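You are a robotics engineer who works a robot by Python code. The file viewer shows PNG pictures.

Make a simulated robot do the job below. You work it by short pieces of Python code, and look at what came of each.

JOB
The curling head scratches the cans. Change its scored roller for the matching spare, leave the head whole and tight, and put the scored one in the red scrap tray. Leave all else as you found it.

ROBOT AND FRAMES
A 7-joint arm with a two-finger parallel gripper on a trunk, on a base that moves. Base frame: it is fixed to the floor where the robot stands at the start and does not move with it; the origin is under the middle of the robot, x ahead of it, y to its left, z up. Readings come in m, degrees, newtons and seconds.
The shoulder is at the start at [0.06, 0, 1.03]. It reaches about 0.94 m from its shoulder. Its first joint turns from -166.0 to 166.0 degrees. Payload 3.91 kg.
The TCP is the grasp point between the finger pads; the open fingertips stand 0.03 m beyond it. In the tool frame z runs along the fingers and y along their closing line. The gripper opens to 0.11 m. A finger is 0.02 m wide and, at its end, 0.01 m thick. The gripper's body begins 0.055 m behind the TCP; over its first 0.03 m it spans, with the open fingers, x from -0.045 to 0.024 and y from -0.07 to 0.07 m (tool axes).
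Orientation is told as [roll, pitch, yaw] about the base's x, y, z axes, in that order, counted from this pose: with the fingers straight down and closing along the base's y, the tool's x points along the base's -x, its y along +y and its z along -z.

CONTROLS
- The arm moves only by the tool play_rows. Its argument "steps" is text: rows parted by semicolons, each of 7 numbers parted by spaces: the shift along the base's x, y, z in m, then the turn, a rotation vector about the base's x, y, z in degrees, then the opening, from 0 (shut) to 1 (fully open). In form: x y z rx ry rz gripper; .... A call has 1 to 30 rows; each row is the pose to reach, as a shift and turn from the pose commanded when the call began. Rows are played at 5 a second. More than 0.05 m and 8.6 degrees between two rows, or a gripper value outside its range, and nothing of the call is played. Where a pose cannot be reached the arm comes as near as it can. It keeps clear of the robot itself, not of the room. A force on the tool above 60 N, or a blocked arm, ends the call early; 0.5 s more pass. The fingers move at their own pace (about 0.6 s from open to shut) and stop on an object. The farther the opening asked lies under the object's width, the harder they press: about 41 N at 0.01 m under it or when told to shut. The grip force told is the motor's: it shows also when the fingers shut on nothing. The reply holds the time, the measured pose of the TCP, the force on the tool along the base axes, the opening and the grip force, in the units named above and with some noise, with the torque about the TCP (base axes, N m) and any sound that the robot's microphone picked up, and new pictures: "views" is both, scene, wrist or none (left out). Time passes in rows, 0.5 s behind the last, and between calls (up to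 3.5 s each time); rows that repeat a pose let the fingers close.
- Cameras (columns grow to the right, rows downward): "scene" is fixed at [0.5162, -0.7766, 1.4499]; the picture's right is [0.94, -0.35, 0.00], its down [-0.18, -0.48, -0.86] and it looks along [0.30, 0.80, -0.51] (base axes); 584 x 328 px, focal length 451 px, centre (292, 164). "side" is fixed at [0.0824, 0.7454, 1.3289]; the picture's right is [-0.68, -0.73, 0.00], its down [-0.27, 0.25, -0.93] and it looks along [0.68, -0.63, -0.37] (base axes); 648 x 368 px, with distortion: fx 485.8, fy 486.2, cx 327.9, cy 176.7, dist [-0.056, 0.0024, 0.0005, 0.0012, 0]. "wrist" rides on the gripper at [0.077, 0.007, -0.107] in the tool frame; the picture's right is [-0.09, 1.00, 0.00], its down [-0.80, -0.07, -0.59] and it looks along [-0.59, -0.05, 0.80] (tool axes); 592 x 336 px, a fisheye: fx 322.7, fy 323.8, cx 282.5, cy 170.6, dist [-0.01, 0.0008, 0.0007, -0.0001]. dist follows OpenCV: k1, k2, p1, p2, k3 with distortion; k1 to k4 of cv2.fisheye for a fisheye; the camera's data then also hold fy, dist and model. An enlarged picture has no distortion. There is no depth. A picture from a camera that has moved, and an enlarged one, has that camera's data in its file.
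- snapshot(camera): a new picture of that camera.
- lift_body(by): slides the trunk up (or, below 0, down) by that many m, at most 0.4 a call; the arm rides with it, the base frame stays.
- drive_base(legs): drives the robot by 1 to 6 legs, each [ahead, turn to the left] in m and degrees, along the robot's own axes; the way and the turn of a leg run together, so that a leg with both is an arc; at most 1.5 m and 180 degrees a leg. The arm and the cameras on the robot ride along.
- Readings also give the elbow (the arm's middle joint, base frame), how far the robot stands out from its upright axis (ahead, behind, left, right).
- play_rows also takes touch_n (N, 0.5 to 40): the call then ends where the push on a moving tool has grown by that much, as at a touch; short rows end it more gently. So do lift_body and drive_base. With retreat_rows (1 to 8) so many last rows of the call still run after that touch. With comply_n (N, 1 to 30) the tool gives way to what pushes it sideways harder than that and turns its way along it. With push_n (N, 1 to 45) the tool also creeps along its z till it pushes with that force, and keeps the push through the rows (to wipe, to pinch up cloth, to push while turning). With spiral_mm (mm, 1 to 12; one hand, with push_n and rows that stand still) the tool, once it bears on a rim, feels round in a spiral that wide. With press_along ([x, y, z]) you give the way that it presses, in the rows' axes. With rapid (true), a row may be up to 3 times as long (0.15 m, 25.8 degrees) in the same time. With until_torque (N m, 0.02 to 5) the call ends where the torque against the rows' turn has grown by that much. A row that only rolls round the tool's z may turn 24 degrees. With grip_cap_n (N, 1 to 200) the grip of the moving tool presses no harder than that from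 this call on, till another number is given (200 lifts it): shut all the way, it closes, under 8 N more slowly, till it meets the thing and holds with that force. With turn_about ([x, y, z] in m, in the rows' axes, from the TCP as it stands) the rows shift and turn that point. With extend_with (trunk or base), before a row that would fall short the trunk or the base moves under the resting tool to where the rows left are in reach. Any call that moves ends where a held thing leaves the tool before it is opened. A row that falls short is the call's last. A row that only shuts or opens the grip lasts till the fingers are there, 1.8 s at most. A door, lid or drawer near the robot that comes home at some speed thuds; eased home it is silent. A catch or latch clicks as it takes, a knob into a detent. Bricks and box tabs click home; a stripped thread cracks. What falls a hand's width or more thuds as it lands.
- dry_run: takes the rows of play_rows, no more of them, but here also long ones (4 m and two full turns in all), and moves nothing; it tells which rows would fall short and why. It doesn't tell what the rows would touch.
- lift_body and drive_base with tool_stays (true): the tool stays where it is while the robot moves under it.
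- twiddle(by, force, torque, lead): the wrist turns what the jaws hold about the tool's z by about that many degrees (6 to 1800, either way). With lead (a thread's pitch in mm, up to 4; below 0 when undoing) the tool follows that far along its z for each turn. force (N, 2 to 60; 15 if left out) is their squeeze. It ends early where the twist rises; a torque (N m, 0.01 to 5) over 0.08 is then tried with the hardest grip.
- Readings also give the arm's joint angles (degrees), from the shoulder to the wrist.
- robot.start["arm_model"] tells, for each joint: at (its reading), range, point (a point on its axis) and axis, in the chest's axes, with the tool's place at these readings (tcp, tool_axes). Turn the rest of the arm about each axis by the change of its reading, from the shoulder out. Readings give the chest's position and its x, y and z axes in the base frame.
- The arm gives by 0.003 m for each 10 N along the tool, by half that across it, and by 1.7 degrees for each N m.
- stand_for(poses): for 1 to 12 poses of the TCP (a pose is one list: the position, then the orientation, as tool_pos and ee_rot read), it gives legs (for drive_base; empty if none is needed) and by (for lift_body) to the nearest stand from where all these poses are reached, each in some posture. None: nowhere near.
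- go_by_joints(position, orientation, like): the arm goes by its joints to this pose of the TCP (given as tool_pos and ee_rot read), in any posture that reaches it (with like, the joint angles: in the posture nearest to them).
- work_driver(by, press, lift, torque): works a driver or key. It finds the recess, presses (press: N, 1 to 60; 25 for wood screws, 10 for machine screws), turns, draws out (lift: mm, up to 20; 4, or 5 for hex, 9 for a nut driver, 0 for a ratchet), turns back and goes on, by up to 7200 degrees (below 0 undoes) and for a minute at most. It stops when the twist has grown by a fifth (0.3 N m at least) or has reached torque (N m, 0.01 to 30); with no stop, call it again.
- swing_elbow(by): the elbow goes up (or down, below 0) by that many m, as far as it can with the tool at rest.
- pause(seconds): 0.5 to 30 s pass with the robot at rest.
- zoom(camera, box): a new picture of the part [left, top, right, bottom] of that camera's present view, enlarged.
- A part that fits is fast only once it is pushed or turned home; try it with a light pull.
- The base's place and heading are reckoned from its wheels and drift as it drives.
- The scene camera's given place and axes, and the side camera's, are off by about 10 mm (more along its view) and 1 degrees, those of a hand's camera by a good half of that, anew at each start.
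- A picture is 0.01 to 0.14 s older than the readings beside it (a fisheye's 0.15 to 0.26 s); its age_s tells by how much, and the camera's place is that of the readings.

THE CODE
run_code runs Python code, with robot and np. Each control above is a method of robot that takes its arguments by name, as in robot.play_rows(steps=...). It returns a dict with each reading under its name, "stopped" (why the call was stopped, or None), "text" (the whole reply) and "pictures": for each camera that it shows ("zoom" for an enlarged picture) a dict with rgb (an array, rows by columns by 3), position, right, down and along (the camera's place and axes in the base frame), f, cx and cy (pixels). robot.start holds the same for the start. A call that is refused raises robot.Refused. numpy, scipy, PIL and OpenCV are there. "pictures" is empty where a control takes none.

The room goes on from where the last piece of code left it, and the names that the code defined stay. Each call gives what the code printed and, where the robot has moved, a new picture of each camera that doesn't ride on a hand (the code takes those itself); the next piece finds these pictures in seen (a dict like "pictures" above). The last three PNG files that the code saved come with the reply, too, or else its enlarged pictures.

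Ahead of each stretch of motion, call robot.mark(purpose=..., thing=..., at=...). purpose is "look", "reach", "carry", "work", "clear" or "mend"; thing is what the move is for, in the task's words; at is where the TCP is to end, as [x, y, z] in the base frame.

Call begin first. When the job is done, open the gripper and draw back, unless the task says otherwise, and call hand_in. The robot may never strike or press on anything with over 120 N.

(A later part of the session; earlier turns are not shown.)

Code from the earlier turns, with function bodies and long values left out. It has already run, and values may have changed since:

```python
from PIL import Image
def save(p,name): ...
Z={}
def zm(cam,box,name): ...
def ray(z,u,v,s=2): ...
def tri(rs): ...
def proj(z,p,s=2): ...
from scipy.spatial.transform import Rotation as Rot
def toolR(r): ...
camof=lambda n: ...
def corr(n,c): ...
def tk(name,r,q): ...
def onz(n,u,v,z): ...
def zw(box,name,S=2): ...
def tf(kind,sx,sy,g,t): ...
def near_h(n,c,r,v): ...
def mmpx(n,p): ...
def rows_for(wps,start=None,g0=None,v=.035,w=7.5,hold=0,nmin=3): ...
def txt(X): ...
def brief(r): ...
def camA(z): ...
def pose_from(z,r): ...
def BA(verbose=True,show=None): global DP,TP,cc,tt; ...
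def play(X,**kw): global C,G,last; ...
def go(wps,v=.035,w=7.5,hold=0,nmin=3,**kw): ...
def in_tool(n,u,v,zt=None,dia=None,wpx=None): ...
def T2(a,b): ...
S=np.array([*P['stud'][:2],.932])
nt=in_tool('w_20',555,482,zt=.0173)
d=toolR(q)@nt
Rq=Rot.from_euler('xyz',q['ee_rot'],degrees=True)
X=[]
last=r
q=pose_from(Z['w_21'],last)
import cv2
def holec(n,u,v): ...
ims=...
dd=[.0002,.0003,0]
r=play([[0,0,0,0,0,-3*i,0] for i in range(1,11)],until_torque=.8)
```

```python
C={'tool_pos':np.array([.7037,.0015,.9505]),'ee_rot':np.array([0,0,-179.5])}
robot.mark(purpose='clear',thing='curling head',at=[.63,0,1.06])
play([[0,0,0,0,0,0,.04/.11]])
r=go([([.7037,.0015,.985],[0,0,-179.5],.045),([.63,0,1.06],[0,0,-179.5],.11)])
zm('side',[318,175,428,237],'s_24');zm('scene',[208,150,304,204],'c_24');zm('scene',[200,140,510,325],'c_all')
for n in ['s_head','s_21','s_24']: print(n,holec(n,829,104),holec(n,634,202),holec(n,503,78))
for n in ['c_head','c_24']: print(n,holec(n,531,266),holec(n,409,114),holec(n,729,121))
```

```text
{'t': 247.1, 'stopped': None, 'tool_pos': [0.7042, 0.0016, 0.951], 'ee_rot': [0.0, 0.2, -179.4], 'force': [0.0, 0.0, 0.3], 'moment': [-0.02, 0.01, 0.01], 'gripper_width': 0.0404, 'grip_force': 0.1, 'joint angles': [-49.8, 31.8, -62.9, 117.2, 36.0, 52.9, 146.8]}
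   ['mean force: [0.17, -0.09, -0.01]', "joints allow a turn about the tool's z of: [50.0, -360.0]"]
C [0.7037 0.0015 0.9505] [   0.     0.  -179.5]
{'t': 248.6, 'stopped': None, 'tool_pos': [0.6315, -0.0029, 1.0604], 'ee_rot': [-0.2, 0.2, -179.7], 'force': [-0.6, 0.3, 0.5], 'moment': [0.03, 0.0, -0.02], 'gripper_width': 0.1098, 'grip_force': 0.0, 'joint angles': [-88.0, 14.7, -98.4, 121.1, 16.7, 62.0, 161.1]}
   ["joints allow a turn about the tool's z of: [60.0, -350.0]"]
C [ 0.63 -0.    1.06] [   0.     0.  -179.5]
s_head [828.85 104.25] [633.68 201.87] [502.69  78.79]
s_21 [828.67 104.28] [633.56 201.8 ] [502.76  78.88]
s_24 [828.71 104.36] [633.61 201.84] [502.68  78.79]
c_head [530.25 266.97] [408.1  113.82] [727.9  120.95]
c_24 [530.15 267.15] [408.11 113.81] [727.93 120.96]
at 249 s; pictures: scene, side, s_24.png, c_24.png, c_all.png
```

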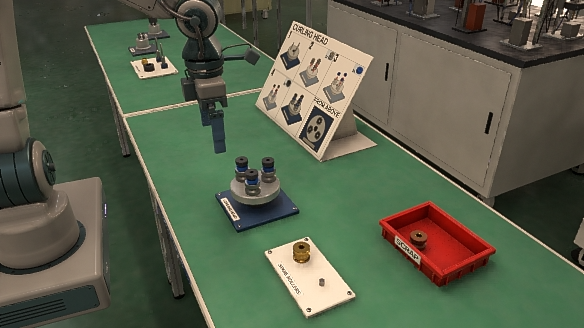

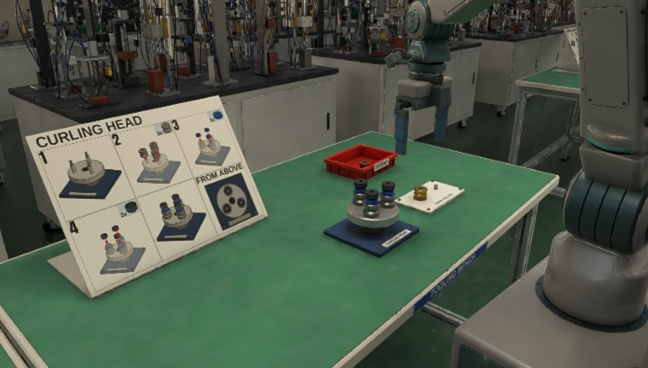

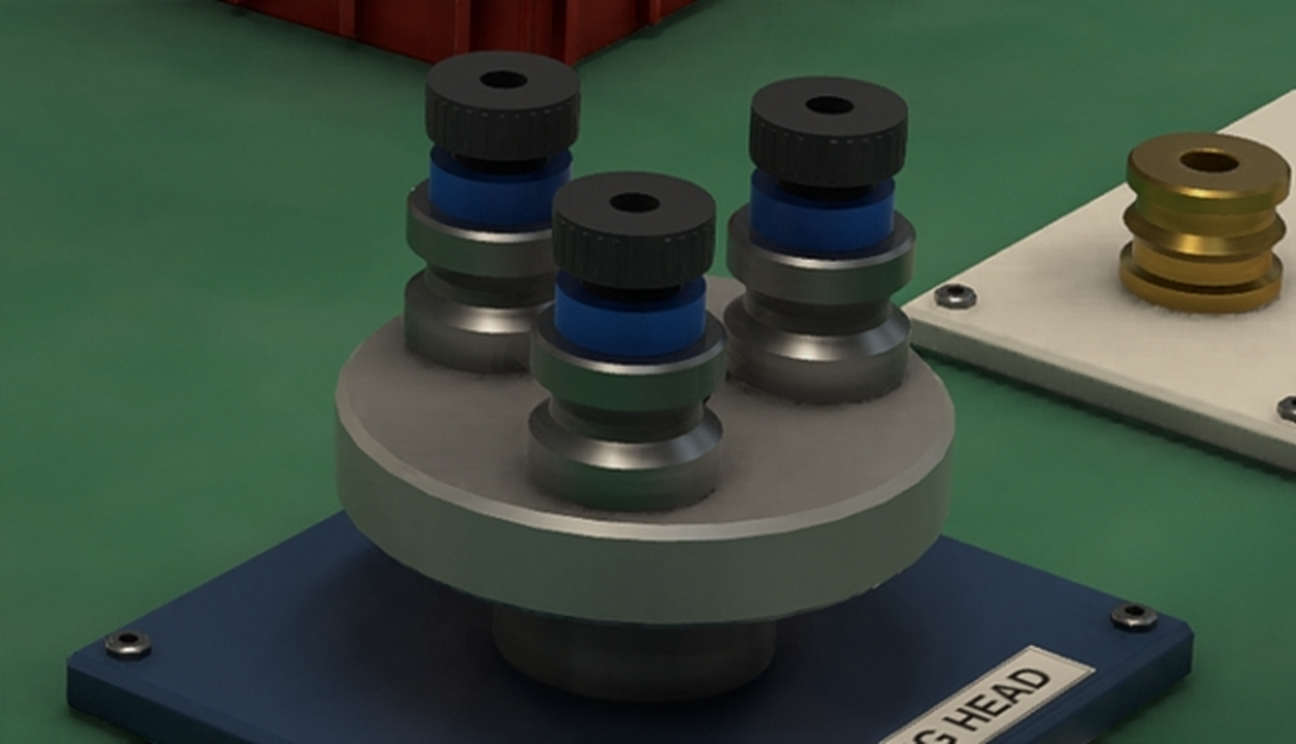

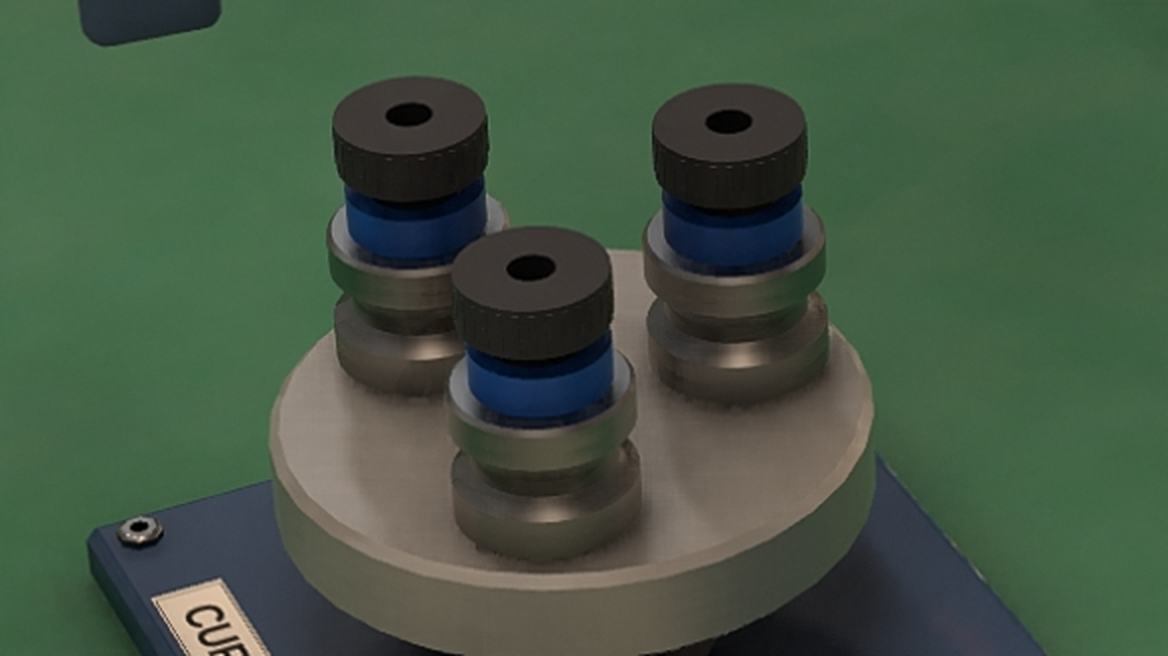

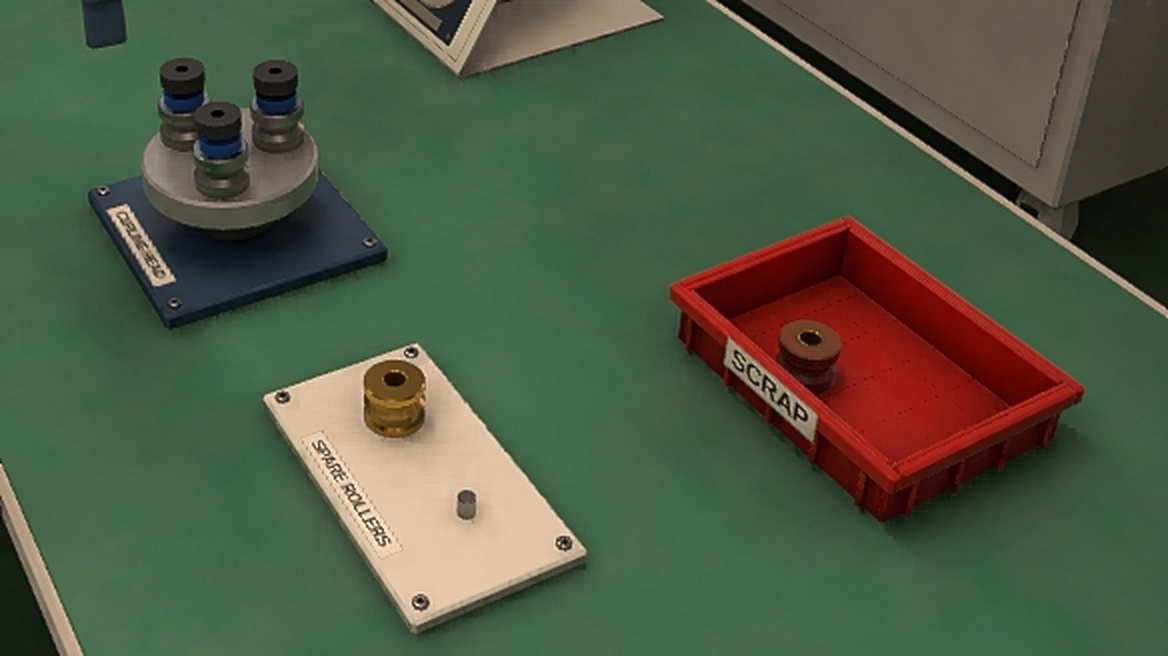

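Request:
hand_in()

```text
Handed in.
```

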